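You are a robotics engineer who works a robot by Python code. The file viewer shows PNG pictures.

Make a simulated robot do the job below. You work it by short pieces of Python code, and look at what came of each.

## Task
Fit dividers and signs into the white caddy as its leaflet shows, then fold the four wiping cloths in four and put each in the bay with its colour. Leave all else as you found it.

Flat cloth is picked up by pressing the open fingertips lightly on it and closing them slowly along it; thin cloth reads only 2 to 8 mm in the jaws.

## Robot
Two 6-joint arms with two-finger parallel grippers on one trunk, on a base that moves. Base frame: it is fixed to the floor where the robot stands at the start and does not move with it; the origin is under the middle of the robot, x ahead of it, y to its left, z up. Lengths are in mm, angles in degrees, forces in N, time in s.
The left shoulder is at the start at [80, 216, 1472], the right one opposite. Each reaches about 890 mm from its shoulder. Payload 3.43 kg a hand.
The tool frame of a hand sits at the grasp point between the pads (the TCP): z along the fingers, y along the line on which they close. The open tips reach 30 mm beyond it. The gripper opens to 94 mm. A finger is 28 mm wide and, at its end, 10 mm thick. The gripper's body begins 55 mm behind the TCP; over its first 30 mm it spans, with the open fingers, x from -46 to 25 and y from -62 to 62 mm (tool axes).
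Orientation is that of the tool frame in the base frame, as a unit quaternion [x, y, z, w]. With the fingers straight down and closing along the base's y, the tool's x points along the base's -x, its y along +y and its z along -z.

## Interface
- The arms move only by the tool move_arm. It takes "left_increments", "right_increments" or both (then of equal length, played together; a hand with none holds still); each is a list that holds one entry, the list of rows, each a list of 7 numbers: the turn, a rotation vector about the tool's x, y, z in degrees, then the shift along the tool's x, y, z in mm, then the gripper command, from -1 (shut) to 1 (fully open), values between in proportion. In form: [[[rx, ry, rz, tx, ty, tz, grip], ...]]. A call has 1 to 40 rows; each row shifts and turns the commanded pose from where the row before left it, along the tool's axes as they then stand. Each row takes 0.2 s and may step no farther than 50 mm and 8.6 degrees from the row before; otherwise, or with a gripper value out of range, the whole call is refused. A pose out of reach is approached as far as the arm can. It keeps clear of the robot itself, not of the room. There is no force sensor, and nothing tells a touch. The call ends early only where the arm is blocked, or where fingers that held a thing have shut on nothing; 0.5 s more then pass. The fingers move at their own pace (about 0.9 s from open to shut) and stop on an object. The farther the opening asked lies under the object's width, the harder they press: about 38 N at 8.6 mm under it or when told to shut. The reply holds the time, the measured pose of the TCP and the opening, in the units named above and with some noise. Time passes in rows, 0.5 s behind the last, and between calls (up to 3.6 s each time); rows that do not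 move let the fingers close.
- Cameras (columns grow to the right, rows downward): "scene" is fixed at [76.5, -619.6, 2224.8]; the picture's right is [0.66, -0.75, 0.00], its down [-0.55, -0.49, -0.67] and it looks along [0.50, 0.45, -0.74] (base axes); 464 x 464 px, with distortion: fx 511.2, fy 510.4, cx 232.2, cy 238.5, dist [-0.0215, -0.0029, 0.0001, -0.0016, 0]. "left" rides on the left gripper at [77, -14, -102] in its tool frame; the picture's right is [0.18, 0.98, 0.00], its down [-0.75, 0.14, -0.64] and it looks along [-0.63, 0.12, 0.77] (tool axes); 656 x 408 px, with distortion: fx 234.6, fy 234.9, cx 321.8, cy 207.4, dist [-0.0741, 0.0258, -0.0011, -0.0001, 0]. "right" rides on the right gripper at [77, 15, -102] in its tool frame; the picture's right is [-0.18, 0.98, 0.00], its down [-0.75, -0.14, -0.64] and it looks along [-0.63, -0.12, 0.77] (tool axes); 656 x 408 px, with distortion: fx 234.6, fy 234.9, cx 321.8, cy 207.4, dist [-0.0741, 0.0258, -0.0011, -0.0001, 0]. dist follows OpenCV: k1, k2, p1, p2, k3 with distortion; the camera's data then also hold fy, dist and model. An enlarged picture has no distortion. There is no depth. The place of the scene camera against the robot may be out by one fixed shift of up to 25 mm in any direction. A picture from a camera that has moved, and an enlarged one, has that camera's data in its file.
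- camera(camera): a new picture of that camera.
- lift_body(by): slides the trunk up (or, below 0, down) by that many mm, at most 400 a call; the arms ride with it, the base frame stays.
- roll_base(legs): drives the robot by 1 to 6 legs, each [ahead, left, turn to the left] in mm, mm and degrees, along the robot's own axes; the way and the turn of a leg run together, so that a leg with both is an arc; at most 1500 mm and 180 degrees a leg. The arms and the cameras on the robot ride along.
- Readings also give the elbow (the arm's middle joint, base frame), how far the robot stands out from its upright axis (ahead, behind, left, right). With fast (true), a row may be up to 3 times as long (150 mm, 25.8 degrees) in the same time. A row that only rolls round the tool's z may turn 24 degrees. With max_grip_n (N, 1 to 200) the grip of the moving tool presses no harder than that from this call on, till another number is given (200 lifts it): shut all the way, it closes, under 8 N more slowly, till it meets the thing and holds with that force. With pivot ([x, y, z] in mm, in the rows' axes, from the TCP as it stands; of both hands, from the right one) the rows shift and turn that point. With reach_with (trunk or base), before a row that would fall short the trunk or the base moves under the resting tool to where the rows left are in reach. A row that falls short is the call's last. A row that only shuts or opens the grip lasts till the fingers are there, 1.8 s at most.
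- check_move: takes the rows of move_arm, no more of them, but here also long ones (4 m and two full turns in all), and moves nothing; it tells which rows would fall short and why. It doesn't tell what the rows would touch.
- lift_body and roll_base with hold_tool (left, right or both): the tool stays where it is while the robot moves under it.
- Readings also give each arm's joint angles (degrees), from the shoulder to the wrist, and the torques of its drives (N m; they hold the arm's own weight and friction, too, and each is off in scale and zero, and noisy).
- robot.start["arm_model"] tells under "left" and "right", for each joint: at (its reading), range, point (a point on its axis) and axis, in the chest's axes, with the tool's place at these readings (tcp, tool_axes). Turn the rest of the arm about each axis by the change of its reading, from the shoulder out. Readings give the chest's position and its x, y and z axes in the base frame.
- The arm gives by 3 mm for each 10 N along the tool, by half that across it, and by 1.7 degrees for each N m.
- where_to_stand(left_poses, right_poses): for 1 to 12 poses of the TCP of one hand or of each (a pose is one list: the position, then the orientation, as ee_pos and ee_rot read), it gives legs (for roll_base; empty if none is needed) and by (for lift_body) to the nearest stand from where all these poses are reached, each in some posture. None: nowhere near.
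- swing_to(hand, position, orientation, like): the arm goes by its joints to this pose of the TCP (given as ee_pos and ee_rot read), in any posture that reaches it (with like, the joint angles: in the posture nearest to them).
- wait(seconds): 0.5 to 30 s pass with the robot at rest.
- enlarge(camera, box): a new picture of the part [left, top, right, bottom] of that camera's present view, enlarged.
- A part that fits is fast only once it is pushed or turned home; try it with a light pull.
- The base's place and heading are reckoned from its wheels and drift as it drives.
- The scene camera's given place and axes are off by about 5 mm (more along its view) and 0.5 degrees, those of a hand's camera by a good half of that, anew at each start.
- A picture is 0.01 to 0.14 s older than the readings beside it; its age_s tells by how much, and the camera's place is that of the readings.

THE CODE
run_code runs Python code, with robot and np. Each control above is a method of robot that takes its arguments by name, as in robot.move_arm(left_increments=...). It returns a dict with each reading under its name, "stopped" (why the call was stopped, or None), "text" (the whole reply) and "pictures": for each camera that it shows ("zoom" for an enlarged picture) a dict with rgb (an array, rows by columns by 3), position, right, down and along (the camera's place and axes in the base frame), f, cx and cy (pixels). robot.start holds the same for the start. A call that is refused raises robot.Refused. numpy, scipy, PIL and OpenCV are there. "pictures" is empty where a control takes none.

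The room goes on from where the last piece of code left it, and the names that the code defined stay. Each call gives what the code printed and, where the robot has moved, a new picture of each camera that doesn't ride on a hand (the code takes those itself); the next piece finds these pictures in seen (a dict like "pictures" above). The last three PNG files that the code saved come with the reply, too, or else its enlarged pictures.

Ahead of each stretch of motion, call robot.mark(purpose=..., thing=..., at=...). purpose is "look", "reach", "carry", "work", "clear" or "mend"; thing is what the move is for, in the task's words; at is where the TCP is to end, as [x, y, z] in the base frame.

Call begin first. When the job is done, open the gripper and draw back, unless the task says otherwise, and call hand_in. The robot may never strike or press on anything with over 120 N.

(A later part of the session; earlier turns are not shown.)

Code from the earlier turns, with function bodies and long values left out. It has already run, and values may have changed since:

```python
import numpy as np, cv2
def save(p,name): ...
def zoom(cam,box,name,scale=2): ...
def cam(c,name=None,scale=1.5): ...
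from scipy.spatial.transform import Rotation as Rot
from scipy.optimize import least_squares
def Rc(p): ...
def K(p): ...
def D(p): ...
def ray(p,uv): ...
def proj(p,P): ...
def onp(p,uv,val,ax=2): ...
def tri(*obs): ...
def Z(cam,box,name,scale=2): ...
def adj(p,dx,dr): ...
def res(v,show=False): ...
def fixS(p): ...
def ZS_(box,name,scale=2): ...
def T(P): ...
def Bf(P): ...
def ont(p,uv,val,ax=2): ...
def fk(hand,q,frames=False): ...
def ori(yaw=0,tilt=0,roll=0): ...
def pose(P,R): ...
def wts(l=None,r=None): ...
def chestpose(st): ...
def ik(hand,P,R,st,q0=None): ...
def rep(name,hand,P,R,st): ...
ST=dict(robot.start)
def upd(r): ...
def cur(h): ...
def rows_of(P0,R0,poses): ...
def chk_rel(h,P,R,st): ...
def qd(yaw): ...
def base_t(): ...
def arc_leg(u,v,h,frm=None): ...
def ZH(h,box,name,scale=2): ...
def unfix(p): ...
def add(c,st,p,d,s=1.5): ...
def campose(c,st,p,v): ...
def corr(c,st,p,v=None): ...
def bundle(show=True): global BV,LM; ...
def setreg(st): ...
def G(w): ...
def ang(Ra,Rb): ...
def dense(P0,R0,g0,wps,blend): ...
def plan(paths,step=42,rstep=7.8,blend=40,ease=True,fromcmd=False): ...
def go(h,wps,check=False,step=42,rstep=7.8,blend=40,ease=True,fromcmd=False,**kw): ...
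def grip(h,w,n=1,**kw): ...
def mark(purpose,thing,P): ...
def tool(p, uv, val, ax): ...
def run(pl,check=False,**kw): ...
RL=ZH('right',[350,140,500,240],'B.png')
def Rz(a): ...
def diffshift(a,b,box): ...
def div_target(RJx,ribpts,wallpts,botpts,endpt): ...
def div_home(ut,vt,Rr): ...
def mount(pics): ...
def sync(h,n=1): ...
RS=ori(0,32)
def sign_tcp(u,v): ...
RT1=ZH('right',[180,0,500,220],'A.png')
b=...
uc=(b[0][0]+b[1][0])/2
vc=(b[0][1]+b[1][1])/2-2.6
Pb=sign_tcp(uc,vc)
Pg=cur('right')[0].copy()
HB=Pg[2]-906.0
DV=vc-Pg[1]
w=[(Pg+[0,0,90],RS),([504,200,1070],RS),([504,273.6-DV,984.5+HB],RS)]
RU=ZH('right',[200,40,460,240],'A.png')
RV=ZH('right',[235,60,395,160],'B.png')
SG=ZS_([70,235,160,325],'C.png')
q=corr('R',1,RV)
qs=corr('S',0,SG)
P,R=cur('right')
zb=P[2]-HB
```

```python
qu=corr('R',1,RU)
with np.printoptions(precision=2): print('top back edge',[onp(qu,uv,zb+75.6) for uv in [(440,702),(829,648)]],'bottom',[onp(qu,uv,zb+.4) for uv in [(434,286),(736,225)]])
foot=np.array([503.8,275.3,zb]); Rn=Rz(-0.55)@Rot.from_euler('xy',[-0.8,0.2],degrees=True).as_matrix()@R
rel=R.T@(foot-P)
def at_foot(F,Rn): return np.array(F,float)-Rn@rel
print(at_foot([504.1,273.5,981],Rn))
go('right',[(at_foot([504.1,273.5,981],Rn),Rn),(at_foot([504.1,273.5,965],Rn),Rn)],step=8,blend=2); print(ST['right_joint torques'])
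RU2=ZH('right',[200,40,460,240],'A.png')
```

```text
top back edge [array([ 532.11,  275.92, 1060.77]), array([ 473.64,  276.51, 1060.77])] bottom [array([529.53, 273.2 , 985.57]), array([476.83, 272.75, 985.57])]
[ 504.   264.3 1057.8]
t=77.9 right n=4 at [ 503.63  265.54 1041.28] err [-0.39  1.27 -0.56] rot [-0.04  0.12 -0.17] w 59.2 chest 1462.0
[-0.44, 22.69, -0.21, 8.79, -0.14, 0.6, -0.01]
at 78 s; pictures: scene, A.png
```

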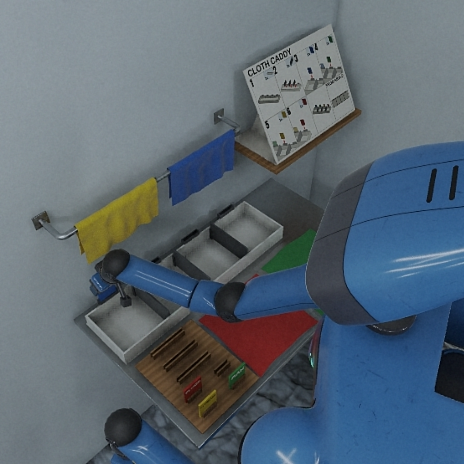

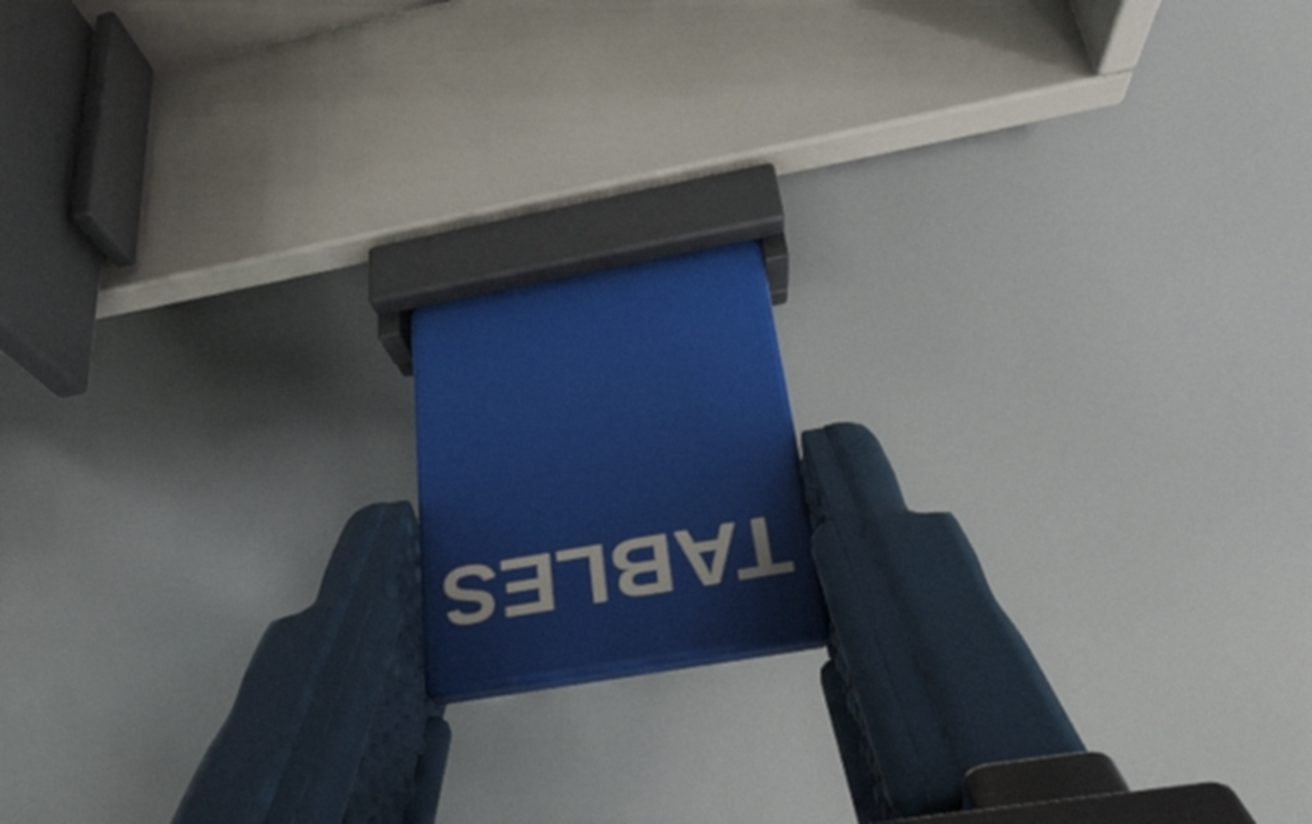

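```python
mark('work','blue sign',at_foot([504.1,273.5,945],Rn))
go('right',[(at_foot([504.1,273.5,944],Rn),Rn)],step=7,fromcmd=True); print(ST['right_joint torques'])
P,R=cur('right'); print('foot',P+R@rel)
RU3=ZH('right',[200,40,460,240],'A.png')
```

```text
t=79.2 right n=5 at [ 503.75  265.24 1024.88] err [-0.27  0.98  4.04] rot [ 0.63  0.14 -0.17] w 59.2 chest 1462.1
[-1.48, 17.63, -0.22, 5.45, 0.34, -0.05, 0.03]
foot [503.7 275.3 948.1]
at 79 s; pictures: scene, A.png
```

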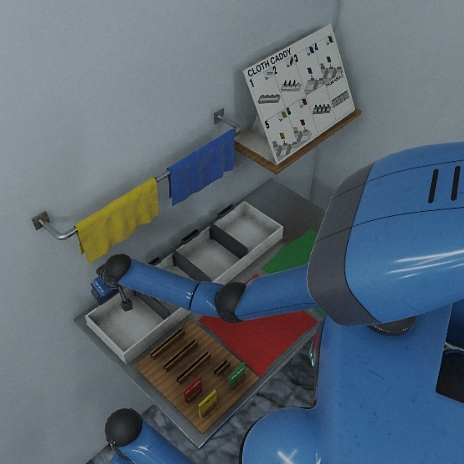

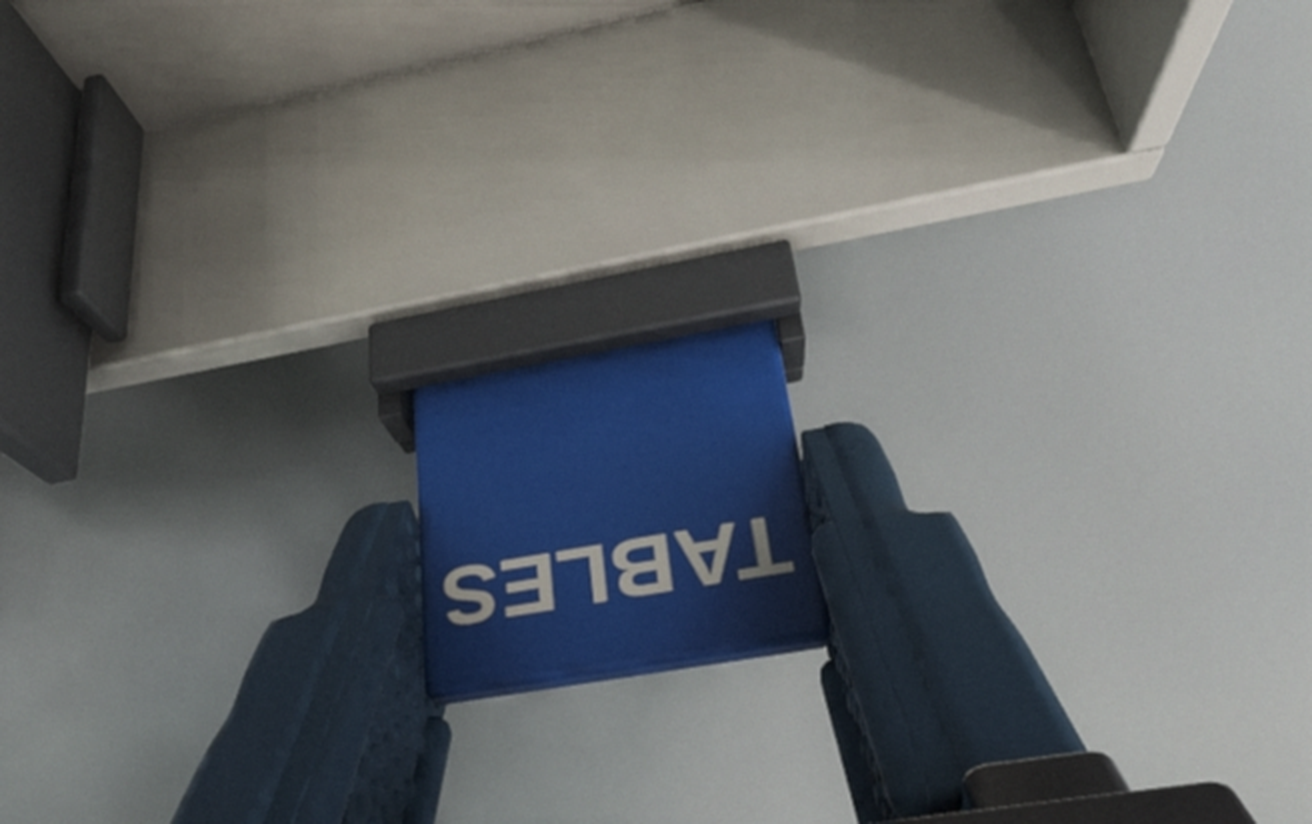

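```python
go('right',[(at_foot([504.1,273.5,936],Rn),Rn)],step=5,fromcmd=True); print(ST['right_joint torques'])
P,R=cur('right'); print('foot',P+R@rel); zf=(P+R@rel)[2]
RU4=ZH('right',[200,40,460,240],None)
print('holder',diffshift(RU3,RU4,(730,220,830,330)),'sign',diffshift(RU3,RU4,(440,500,800,640)))
go('right',[(at_foot([504.1,273.5,zf+2.2],Rn),Rn)],step=8,fromcmd=True); print(ST['right_joint torques'])
P,R=cur('right'); print('foot',P+R@rel)
RU5=ZH('right',[200,40,460,240],'A.png')
print('holder',diffshift(RU4,RU5,(730,220,830,330)),'sign',diffshift(RU4,RU5,(440,500,800,640)))
```

```text
t=79.9 right n=3 at [ 503.77  264.94 1024.78] err [-0.25  0.68 11.94] rot [ 0.96  0.17 -0.24] w 59.2 chest 1462.2
[-1.39, 11.44, -0.25, 1.31, 0.92, -0.46, 0.04]
foot [503.7 275.5 948.1]
holder [0.1 0.9] sign [-0.  0.]
t=81.0 right n=3 at [ 503.65  265.14 1026.18] err [-0.36  0.87 -0.97] rot [ 0.12  0.12 -0.17] w 59.2 chest 1461.9
[-0.11, 22.71, -0.21, 8.12, 0.07, 0.54, -0.02]
foot [503.6 274.5 949.4]
holder [-1.2 -4.1] sign [ 0.1 -0.1]
at 81 s; pictures: scene, A.png
```

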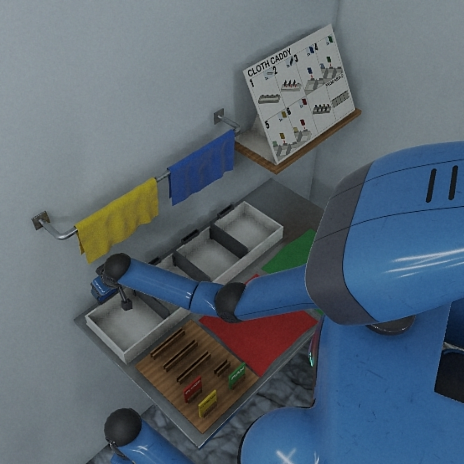

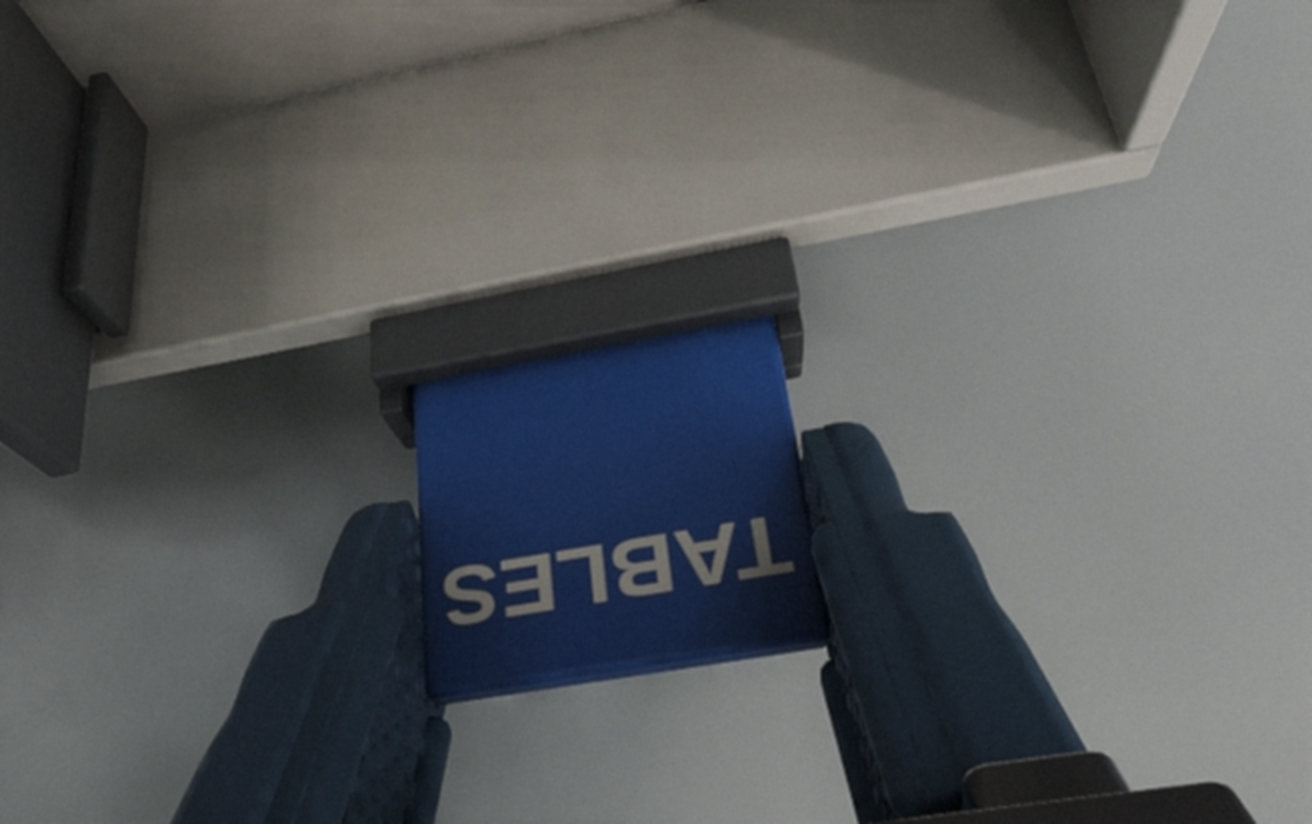

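```python
go('right',[(at_foot([504.1,273.5,976],Rn),Rn)],step=16,fromcmd=True)
go('right',[(at_foot([504.1,273.5,952],Rn),Rn),(at_foot([504.1,273.5,939],Rn),Rn)],step=9,fromcmd=True); print(ST['right_joint torques'])
P,R=cur('right'); zf=(P+R@rel)[2]; print('foot',P+R@rel); assert zf<949.5
go('right',[(at_foot([504.1,273.5,zf-0.8],Rn),Rn)],step=9,fromcmd=True)
mark('clear','blue sign',[504,200,1065]); grip('right',78)
Pgr=sign_tcp(590.6,-179.9); mark('reach','green sign',Pgr)
P=cur('right')[0]
w=[(P+[0,-45,35],RS),([540,60,1050],RS),(Pgr+[0,0,45],RS)]
go('right',w,blend=25,check=True,step=46); go('right',w,blend=25,step=46)
sync('right'); print(cur('right')[0])
RT3=ZH('right',[180,0,500,220],'A.png'); SG2=ZS_([70,255,160,345],'C.png')
```

```text
t=82.1 right n=3 at [ 503.96  265.06 1052.78] err [-0.06  0.79 -0.06] rot [-0.04  0.12 -0.17] w 59.2 chest 1462.0
t=83.6 right n=6 at [ 503.76  265.04 1024.88] err [-0.26  0.78  9.04] rot [ 0.63  0.14 -0.17] w 59.2 chest 1462.2
[-0.97, 13.18, -0.26, 3.26, 0.84, -0.37, -0.05]
foot [503.7 275.1 948.1]
t=84.2 right n=1 at [ 503.7   266.14 1024.98] err [-0.32  1.88  0.79] rot [ 0.04  0.2  -0.14] w 59.2 chest 1461.8
t=85.1 right w 78.1 [ 503.6  265.2 1023.6] None
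12 rows: every row is in reach
t=87.9 right n=12 at [ 591.81 -187.87 1028.38] err [ 1.21 -0.02  0.66] rot [0.12 0.04 0.  ] w 78.1 chest 1462.0
[ 591.7 -188.4 1028.3]
at 88 s; pictures: scene, A.png, C.png
```

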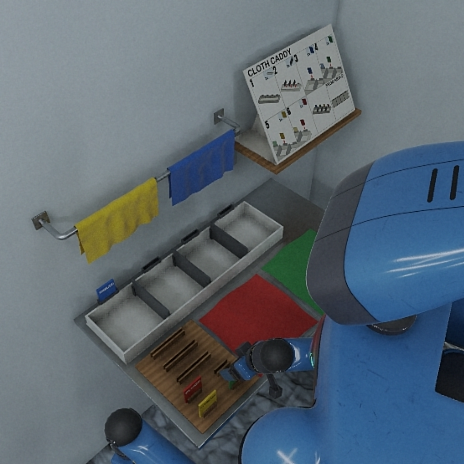

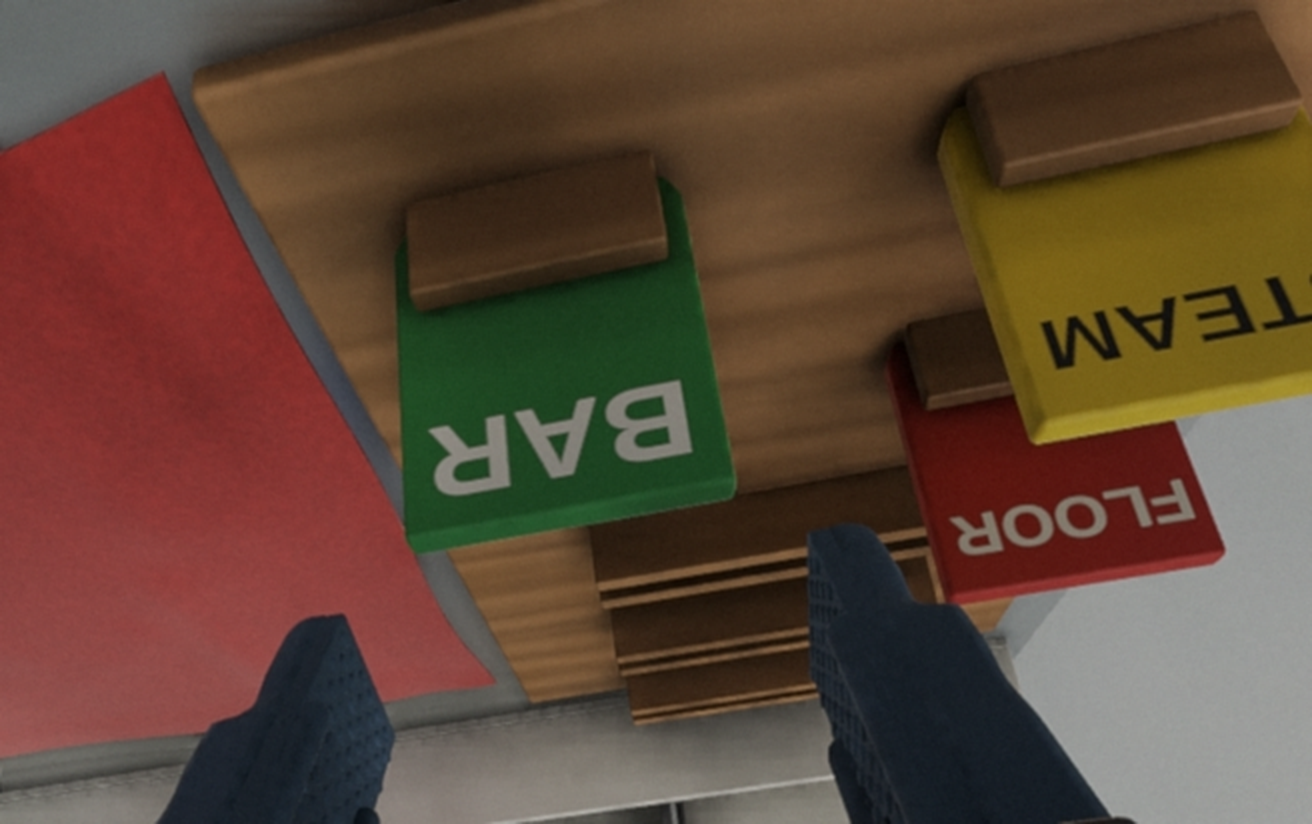

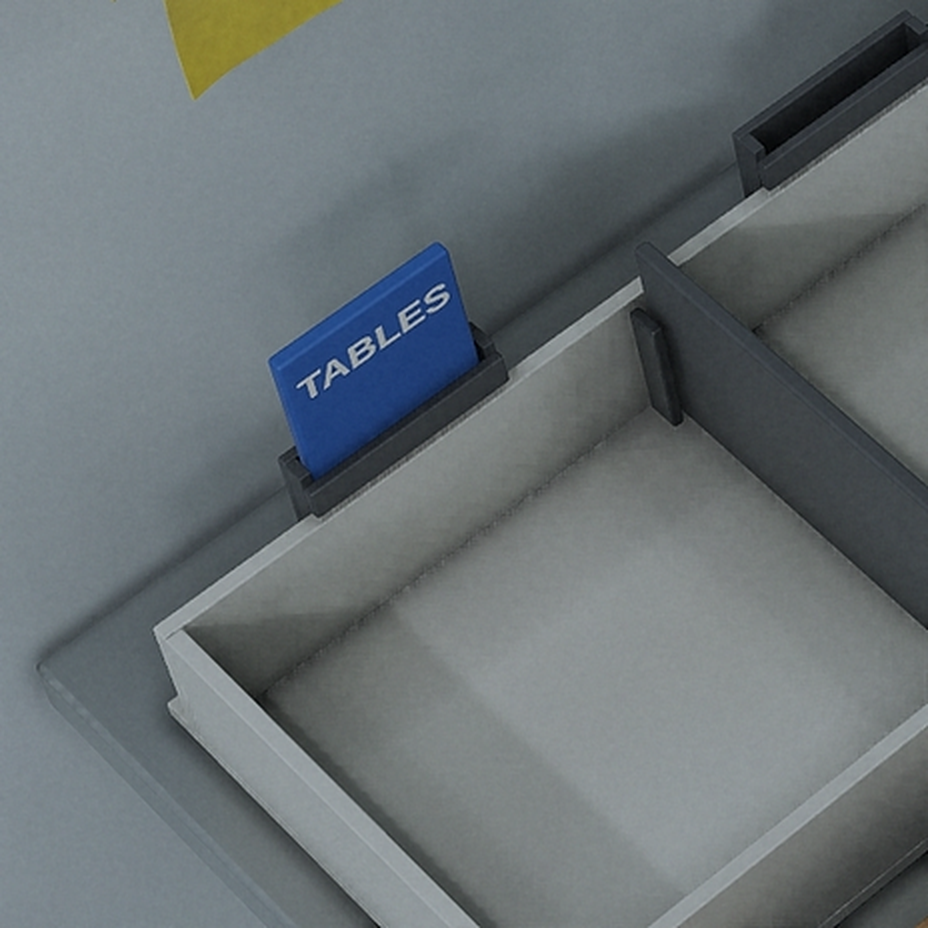

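```python
def sign_pick(pic,pts,name,uh,vh,via):
    global HB,DV
    q=corr('R',1,pic); b=[onp(q,uv,981.5) for uv in pts]
    uc=(b[0][0]+b[1][0])/2; vc=(b[0][1]+b[1][1])/2-2.6; print(b,uc,vc)
    assert abs(abs(b[0][0]-b[1][0])-59.4)<1.5
    go('right',[(sign_tcp(uc,vc),RS)],step=20); grip('right',0); assert 57<ST['right_width']<61
    sync('right'); Pg=cur('right')[0].copy(); HB=Pg[2]-906.0; DV=vc-Pg[1]; print(HB,DV)
    mark('carry',name,[uh,vh-DV,1025])
    w=via(Pg)+[([uh,205,1070],RS),([uh,vh-DV-1,984.5+HB],RS)]
    go('right',w,blend=18,step=44); sync('right'); print(cur('right')[0],ST['right_joint angles'])
    return ZH('right',[235,60,395,160],'B.png')
RV2=sign_pick(RT3,[(413,555),(735,499)],'green sign',672.2,273,lambda Pg:[(Pg+[0,0,32],RS),([610,-40,1072],RS)])
```

```text
[array([ 620.7, -177.4,  981.5]), array([ 561.1, -176.6,  981.5])] 590.9302244914953 -179.63350537075476
t=89.0 right n=4 at [ 591.24 -186.7   982.68] err [ 0.31  0.88 -0.04] rot [0.02 0.09 0.11] w 78.1 chest 1462.0
t=90.3 right w 59.2 [ 590.5 -187.   982.7] None
76.5132856015897 7.9336758139702965
t=93.3 right n=13 at [ 672.87  264.67 1062.98] err [0.67 0.61 1.97] rot [ 0.13 -0.23 -0.24] w 59.2 chest 1462.0
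[ 672.8  264.1 1063. ] [13.4, 32.4, 0.0, 75.2, -3.7, -75.7, 6.3]
at 93 s; pictures: scene, B.png
```

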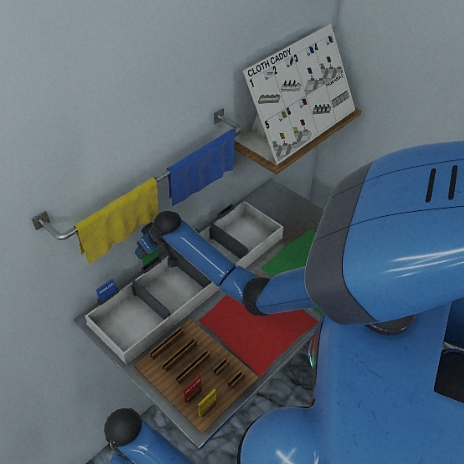

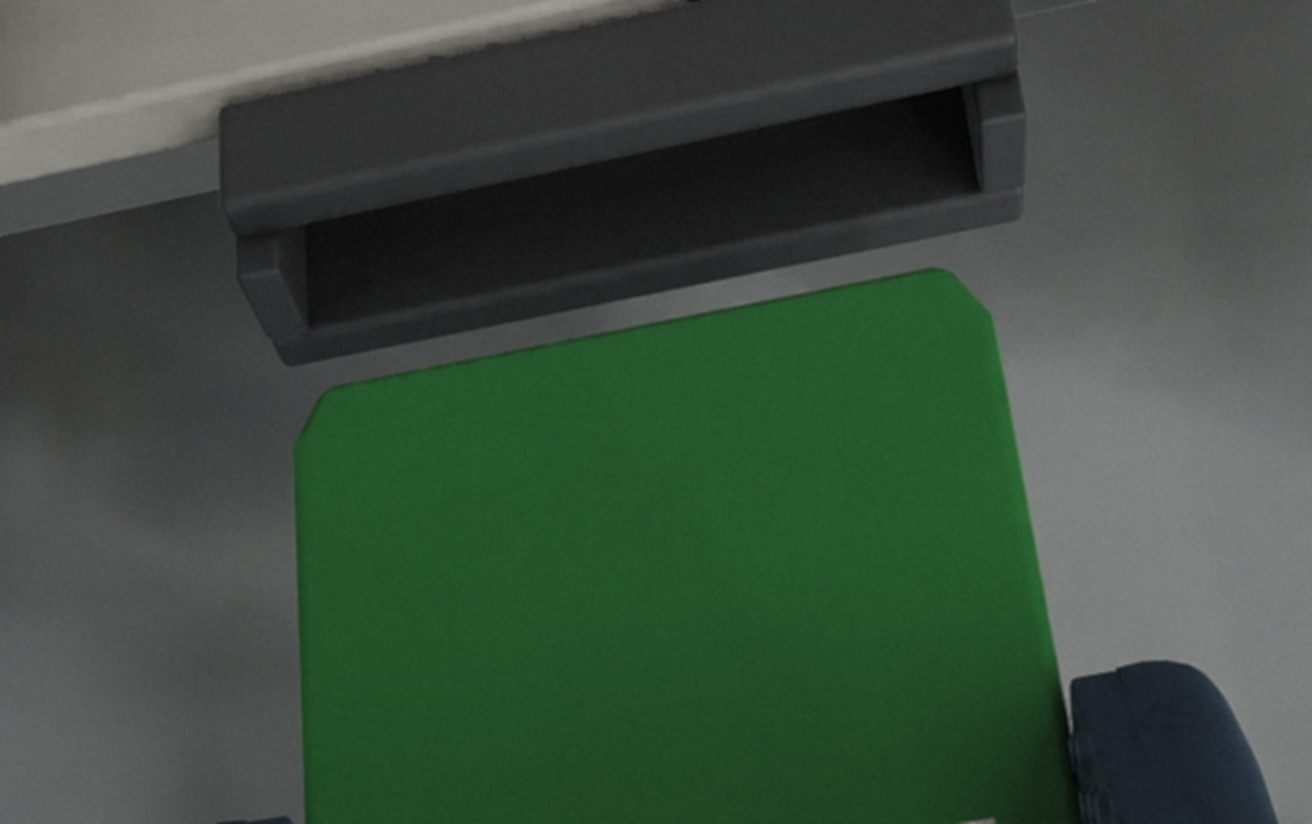

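```python
def sign_put(pic,pocket,edge,name):
    global rel,Rn,FT
    q=corr('R',1,pic); P,R=cur('right'); zb=P[2]-HB
    pk=np.array([onp(q,uv,974.35) for uv in pocket]); e=np.array([onp(q,uv,zb+.4) for uv in edge])
    ya=np.degrees(np.arctan2(e[0,1]-e[1,1],e[0,0]-e[1,0])-np.arctan2(pk[0,1]-pk[1,1],pk[0,0]-pk[1,0]))
    foot=np.array([e[:,0].mean(),e[:,1].mean()+2.0,zb]); c=pk.mean(0)
    with np.printoptions(precision=2): print('pocket',pk,'edge',e,'foot',foot,'c',c,'yaw',ya,Rot.from_matrix(R@RS.T).as_rotvec(degrees=True))
    rel=R.T@(foot-P); Rn=Rz(-np.clip(ya,-1,1)*.8)@R
    go('right',[(at_foot([c[0],c[1],978.5],Rn),Rn)],step=8)
    sync('right'); P,R=cur('right'); d=(P+R@rel)[:2]-c[:2]; print('resid',d); FT=c[:2]-d
    go('right',[(at_foot([*FT,965],Rn),Rn)],step=7,fromcmd=True); P,R=cur('right'); print('foot',P+R@rel,ST['right_joint torques'])
    assert (P+R@rel)[2]<967 and ang(R,Rn)<.9
    mark('work',name,at_foot([*FT,948],Rn))
    go('right',[(at_foot([*FT,939],Rn),Rn)],step=8,fromcmd=True); P,R=cur('right'); zf=(P+R@rel)[2]; print('foot',P+R@rel,ST['right_joint torques']); assert zf<949.8
    go('right',[(at_foot([*FT,zf-.8],Rn),Rn)],step=9,fromcmd=True)
    return ZH('right',[200,40,460,240],'B.png')
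sign_put(RV2,[(309,327),(981,191),(277,268),(983,121)],[(328,388),(940,268)],'green sign');
```

```text
pocket [[703.01 276.69 974.35]
 [641.11 277.16 974.35]
 [703.25 269.58 974.35]
 [640.77 269.95 974.35]] edge [[699.58 271.31 986.9 ]
 [646.2  271.85 986.9 ]] foot [672.89 273.58 986.5 ] c [672.04 273.35 974.35] yaw -0.14458001198861678 [ 0.08 -0.2  -0.3 ]
t=94.1 right n=2 at [ 671.89  264.32 1054.98] err [-0.05  0.49 -0.03] rot [ 0.13  0.05 -0.04] w 59.2 chest 1462.0
resid [-0.2  0. ]
t=95.6 right n=3 at [ 672.57  264.76 1041.58] err [0.43 0.94 0.07] rot [ 0.13  0.05 -0.04] w 59.2 chest 1462.0
foot [672.6 274.5 965.1] [0.17, 19.45, -0.03, 8.6, 0.05, 0.62, -0.06]
t=96.9 right n=5 at [ 672.5   264.15 1024.08] err [0.36 0.33 8.57] rot [ 0.9   0.17 -0.09] w 59.2 chest 1462.3
foot [672.4 274.9 947.7] [-0.13, 12.03, -0.23, 3.51, 0.24, -0.91, -0.09]
t=97.7 right n=1 at [ 672.38  264.55 1024.28] err [0.24 0.73 0.84] rot [0.39 0.11 0.06] w 59.2 chest 1461.8
at 98 s; pictures: scene, B.png
```

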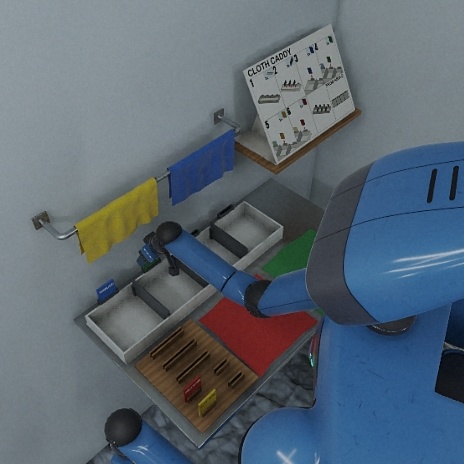

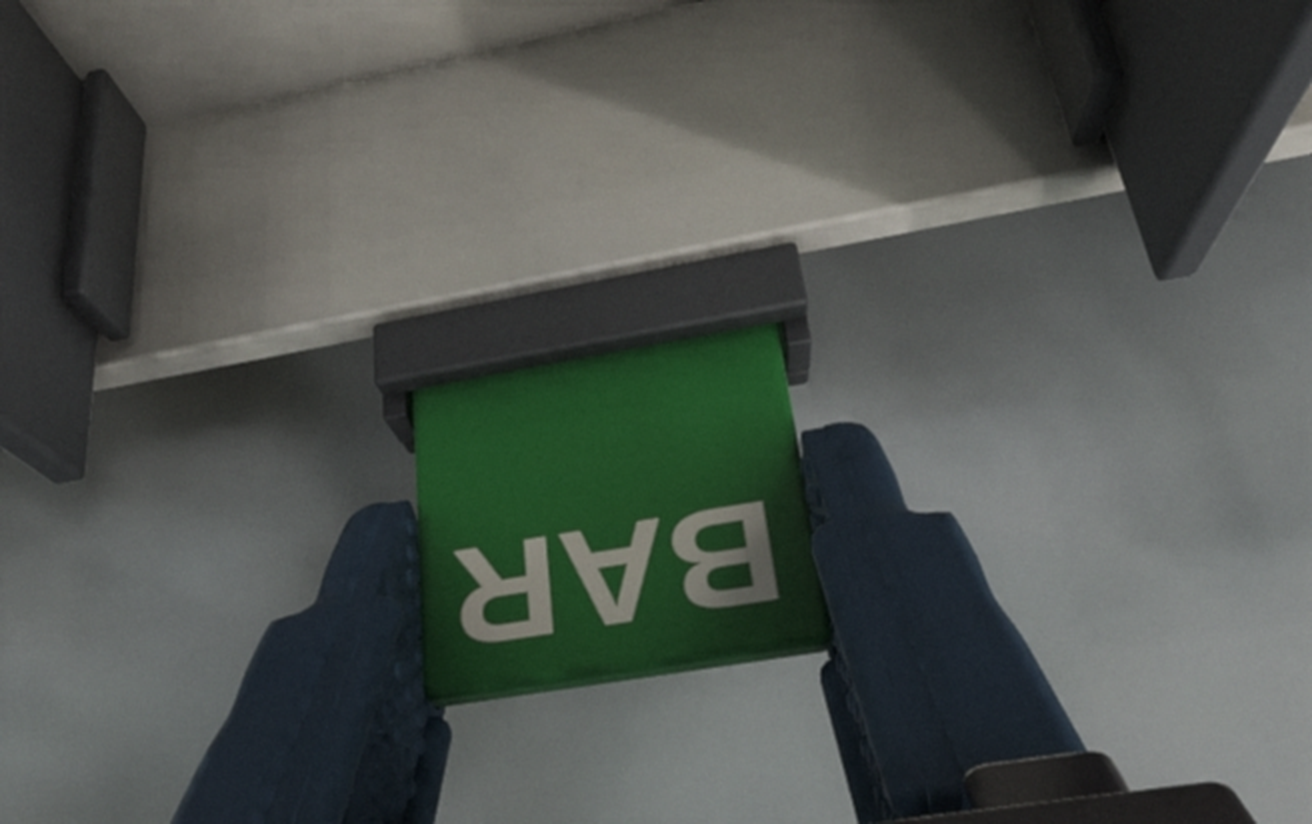

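```python
def sign_next(prev,name,u,v):
    P=cur('right')[0]; mark('clear',prev,P+[0,-45,35]); grip('right',78)
    Pn=sign_tcp(u,v); mark('reach',name,Pn); P=cur('right')[0]
    w=[(P+[0,-45,35],RS),([(P[0]+u)/2,20,1050],RS),(Pn+[0,0,48],RS)]
    o=robot.check_move(right_increments=[rows_of(*plan({'right':w},46,7.8,25)['right'])])['text']; print(o); assert 'every row' in o
    go('right',w,blend=25,step=46); sync('right'); print(cur('right')[0])
    return ZH('right',[180,0,500,220],'A.png')
RT4=sign_next('green sign','yellow sign',480.2,-180)
```

```text
t=98.2 right w 78.1 [ 672.5  264.3 1023.5] None
every row is in reach
t=101.1 right n=12 at [ 482.04 -188.21 1032.58] err [ 1.84 -0.27  1.86] rot [-0.3  -0.3   0.25] w 78.1 chest 1462.0
[ 481.9 -188.9 1032.5]
at 101 s; pictures: scene, A.png
```

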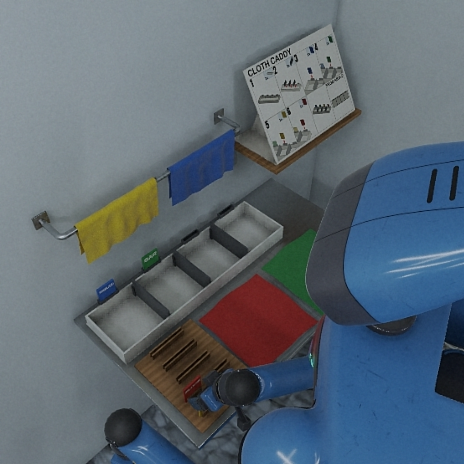

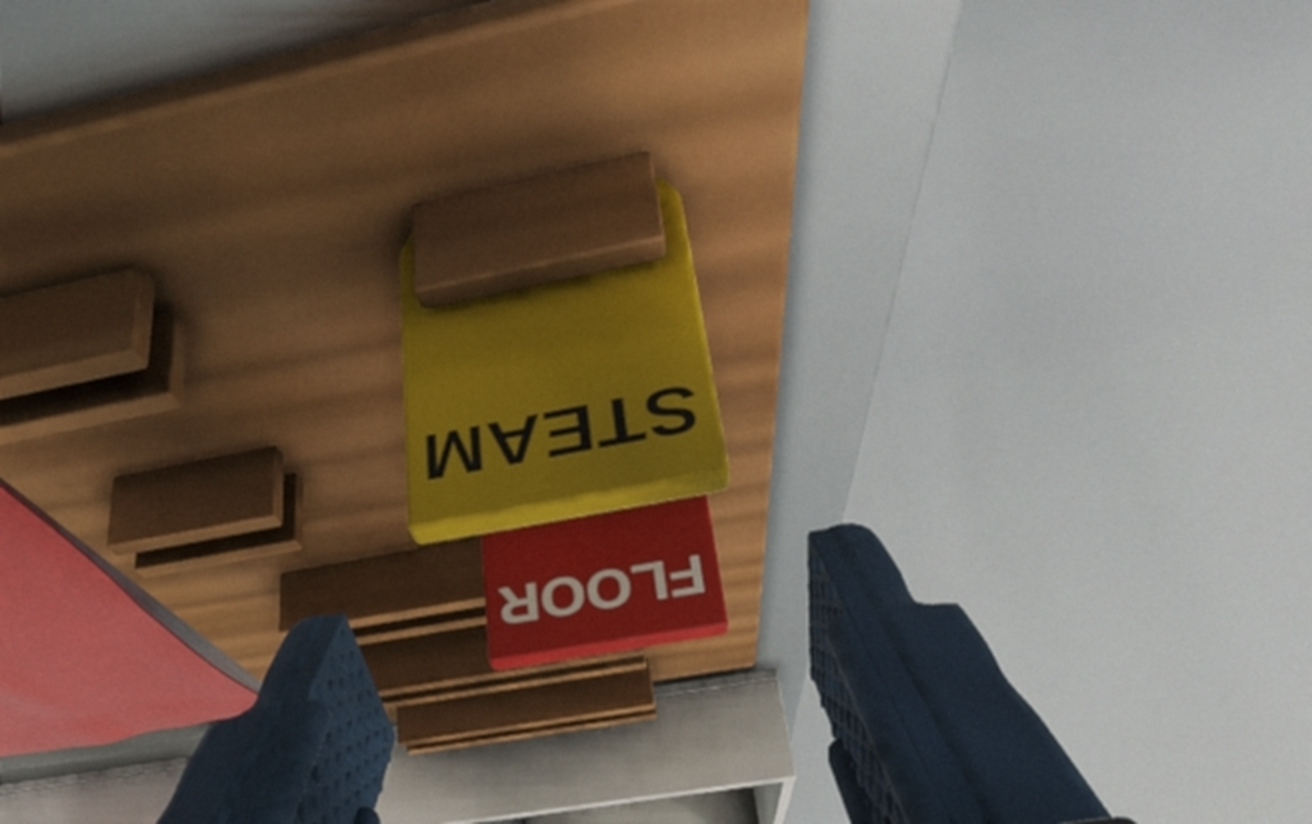

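```python
RV3=sign_pick(RT4,[(418,546),(727,490)],'yellow sign',840.4,272.7,lambda Pg:[(Pg+[0,0,36],RS),([600,-155,1045],RS),([760,10,1073],RS)])
```

```text
[array([ 511.3, -174.6,  981.5]), array([ 452.4, -175. ,  981.5])] 481.8556771738847 -177.40728716374988
t=102.2 right n=4 at [ 481.67 -185.23  982.48] err [-0.19  0.12 -0.24] rot [0.02 0.2  0.31] w 78.1 chest 1462.0
t=103.6 right w 59.2 [ 481.8 -185.3  983.1] None
76.90691599702325 8.586028009428588
t=107.2 right n=16 at [ 839.84  263.38 1062.88] err [-0.56  0.26  1.48] rot [-0.13 -0.02 -0.1 ] w 58.8 chest 1462.0
[ 839.7  262.8 1062.8] [31.1, 33.9, 0.0, 72.7, 6.2, -75.3, -11.3]
at 107 s; pictures: scene, B.png
```

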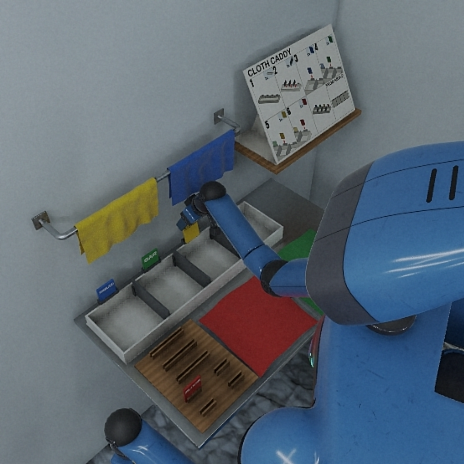

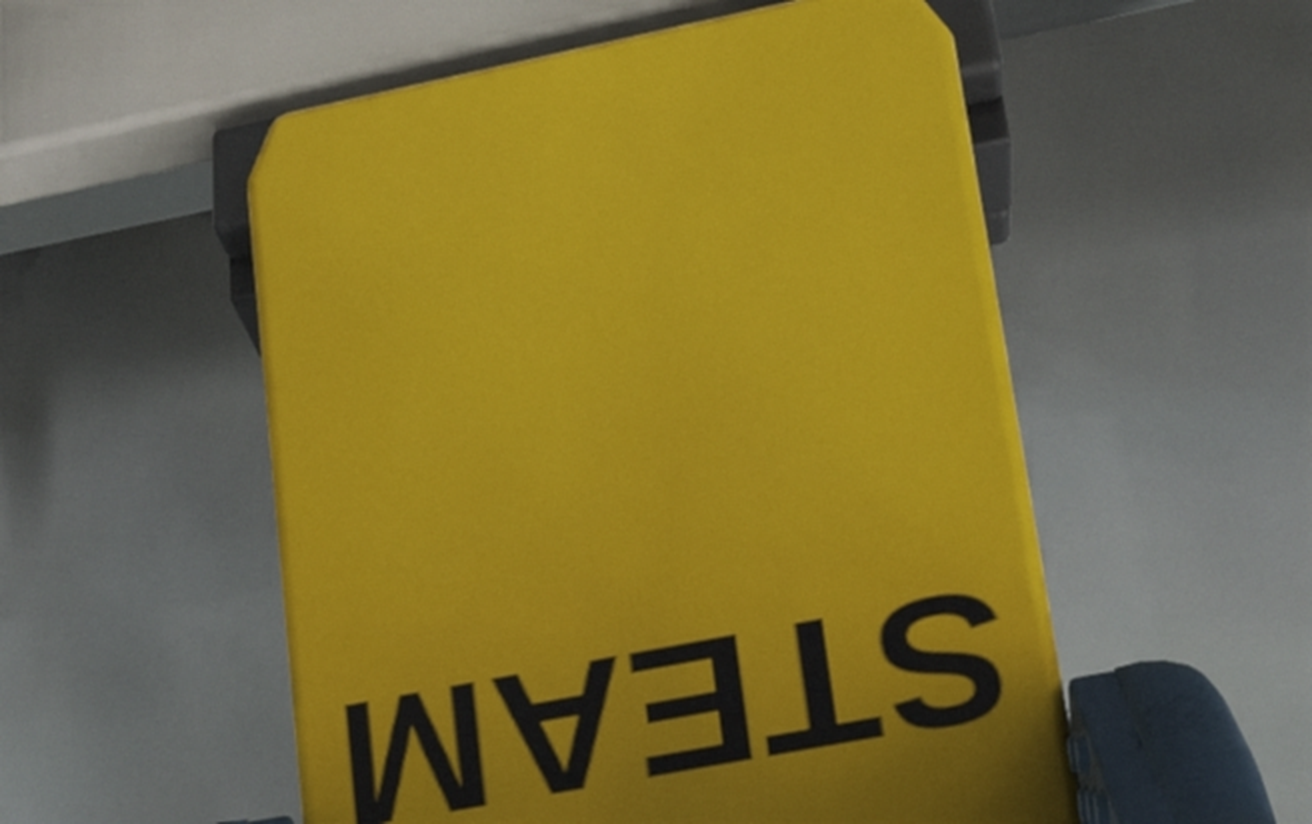

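```python
RW=ZH('right',[200,20,460,220],'A.png'); SH=ZS_([135,305,255,425],'B.png'); SI=ZS_([150,190,230,270],'C.png')
```

```text
at 107 s; pictures: A.png, B.png, C.png
```

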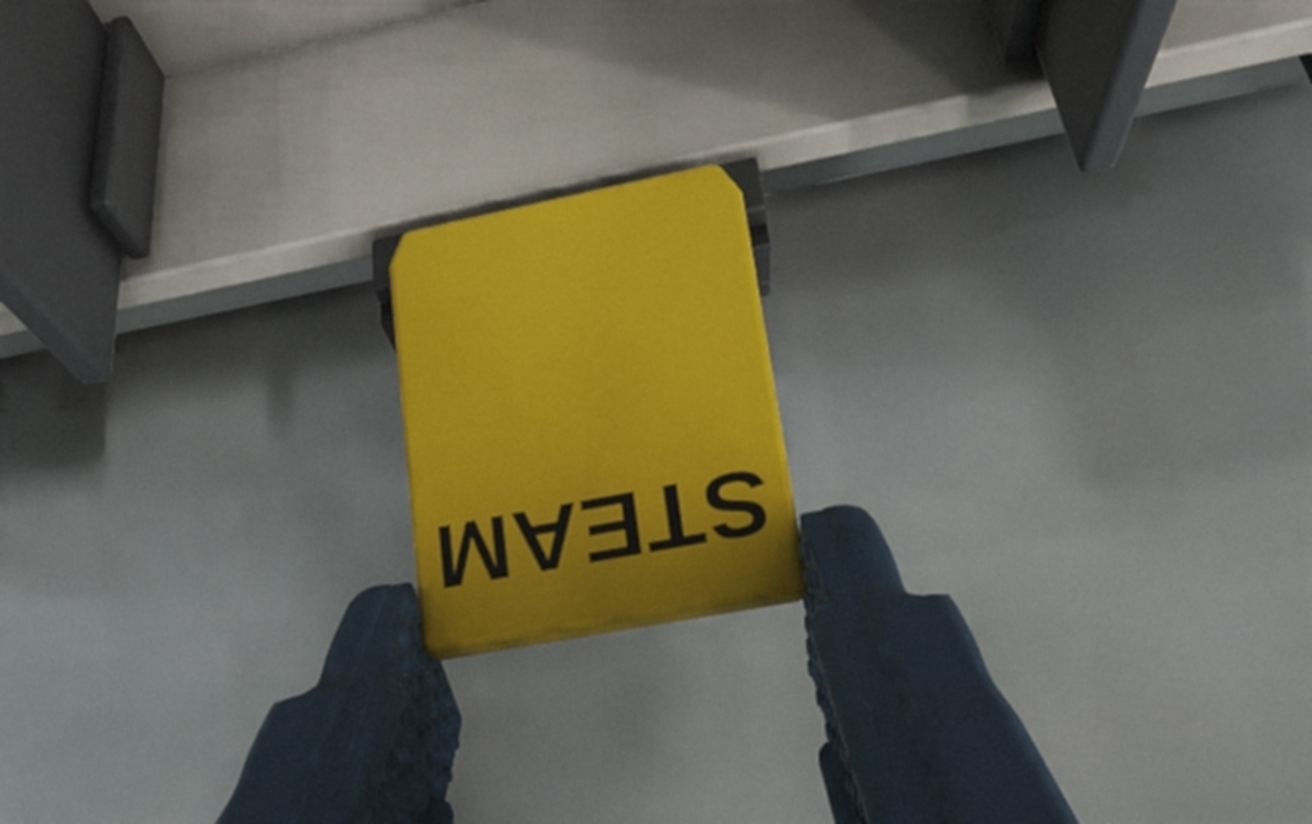

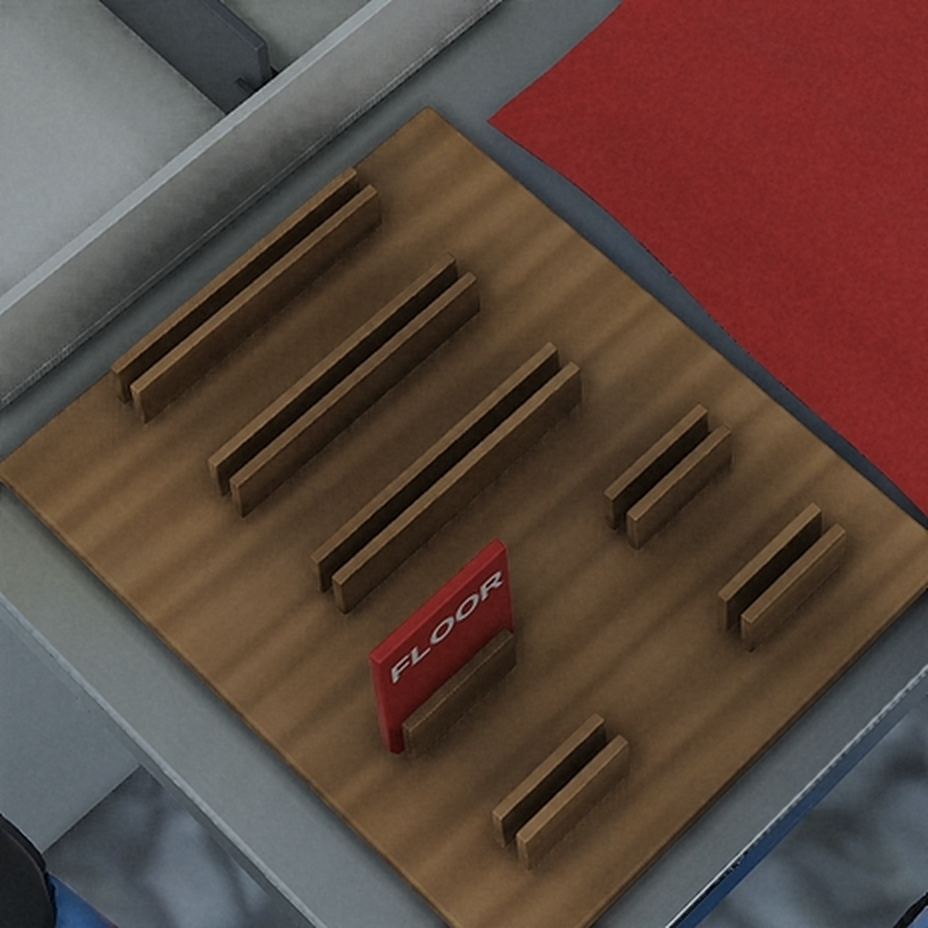

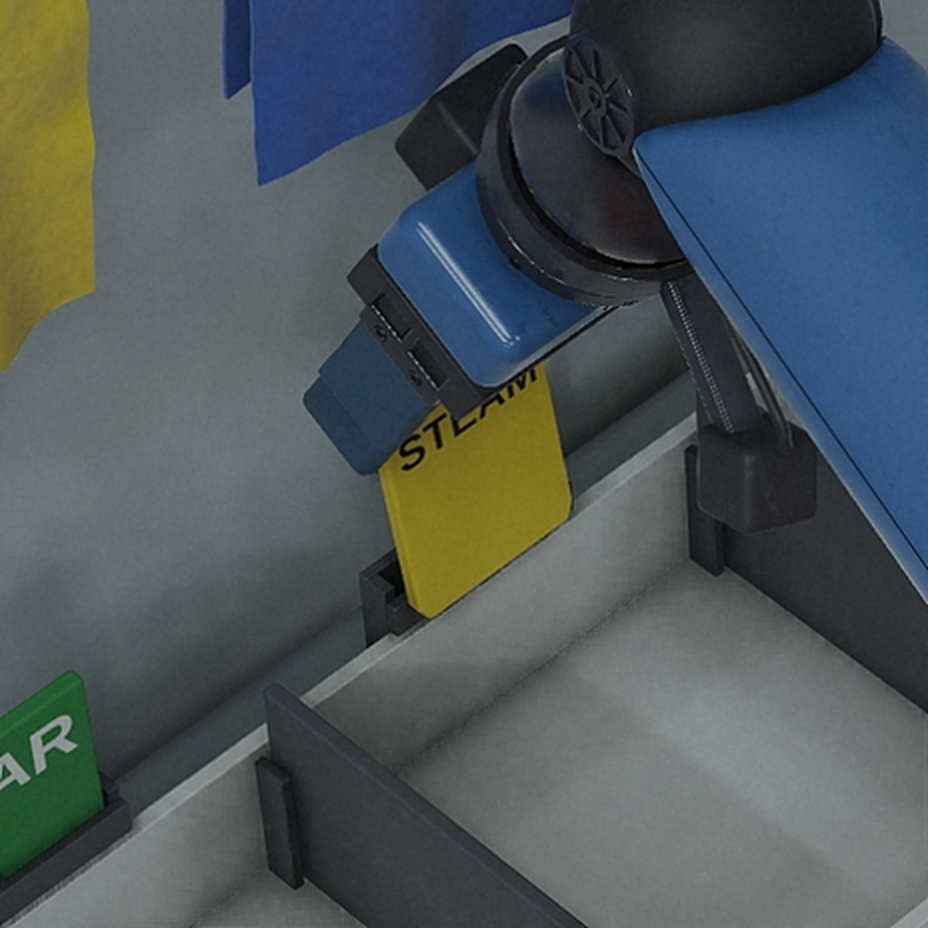

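```python
qu=corr('R',1,RU); zb0=985.2
bl=[(434,286),(736,225),(413,318),(761,251),(440,702),(829,648)]
mod=np.array([onp(qu,uv,272.8,1) for uv in bl[:4]]+[onp(qu,uv,zb0+75.6) for uv in bl[4:]])-np.array([503.4,275.3,zb0])
print(mod)
ye=[(403,234),(718,164),(389,270),(743,194),(440,659),(803,599)]
qw=corr('R',1,RW); qs=corr('S',0,SI); P,R=cur('right')
def f(x):
    M=Rot.from_rotvec(np.radians(x[3:])).apply(mod)+x[:3]
    return (proj(qw,M)-np.array(ye)).ravel()
s=least_squares(f,[840,260,975,-5,0,0]); 
with np.printoptions(precision=2):
    print(s.x,s.fun,P)
    M=Rot.from_rotvec(np.radians(s.x[3:])).apply(mod)+s.x[:3]
    print('tool',(M-P)@R); print('scene proj',proj(qs,M))
    print('holder in scene',proj(qs,[LM['h3n']]),'seen (360,571)')
    print('tri',tri((qw,(718,164)),(qs,(427,618))),tri((qw,(403,234)),(qs,(566,522))))
```

```text
[[ 26.   -2.5   0.7]
 [-26.6  -2.5   0.3]
 [ 30.   -2.5   6.7]
 [-29.8  -2.5   6.6]
 [ 28.7   0.5  75.6]
 [-29.8   1.1  75.6]]
[839.75 262.18 965.83  -8.7   -0.26  -0.59] [ 5.4  -0.84 -3.48  0.37  0.   -1.59 -3.   -0.84 -1.36  0.86  2.52  1.81] [ 839.7   262.77 1062.8 ]
tool [[ 53.2  -25.95  79.65]
 [ 53.23  26.62  80.4 ]
 [ 49.38 -29.89  75.13]
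 [ 49.15  29.92  75.67]
 [  2.25 -28.41  24.73]
 [  1.54  30.02  25.58]]
scene proj [[563.15 516.56]
 [427.97 615.57]
 [569.99 494.  ]
 [415.56 605.55]
 [520.87 308.18]
 [363.69 415.93]]
holder in scene [[360.33 573.96]] seen (360,571)
tri (array([812.55, 259.95, 966.2 ]), [0.2, 0.2]) (array([866.99, 260.37, 964.52]), [1.0, 1.0])
at 107 s; pictures: none, as the robot has not moved
```

```python
mod[:,0]=[26.4,-26.4,29.8,-29.8,29.2,-29.2]; mod[:2,2]=.5; mod[2:4,2]=6.6; mod[4:,1]=.8
s=least_squares(f,s.x); print(s.x,s.fun)
foot=s.x[:3].copy(); rel=R.T@(foot-P); Rn=Rot.from_rotvec(np.radians(s.x[3:])).inv().as_matrix()@R; Rn=Rz(-.2)@Rn
mark('mend','yellow sign',at_foot([840.4,272.7,948],Rn))
w=[(P+[0,-7,3],R),(at_foot([840.2,255,987],Rn),Rn),(at_foot([840.4,272.5,985],Rn),Rn)]
go('right',w,step=9,rstep=3,blend=4); sync('right')
RW2=ZH('right',[200,20,460,220],'A.png'); RV4=ZH('right',[235,30,395,130],'B.png'); SI2=ZS_([150,190,230,270],'C.png')
```

```text
[839.6 262.2 965.9  -8.6  -0.5  -0.7] [ 3.8 -1.3 -3.5  1.2  1.8 -1.7 -2.3 -1.2 -1.5  2.1  1.9  0.7]
t=109.2 right n=7 at [ 840.81  260.43 1079.78] err [-0.56  1.88 -1.11] rot [0.03 0.11 0.13] w 58.8 chest 1462.1
at 109 s; pictures: scene, A.png, B.png, C.png
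```

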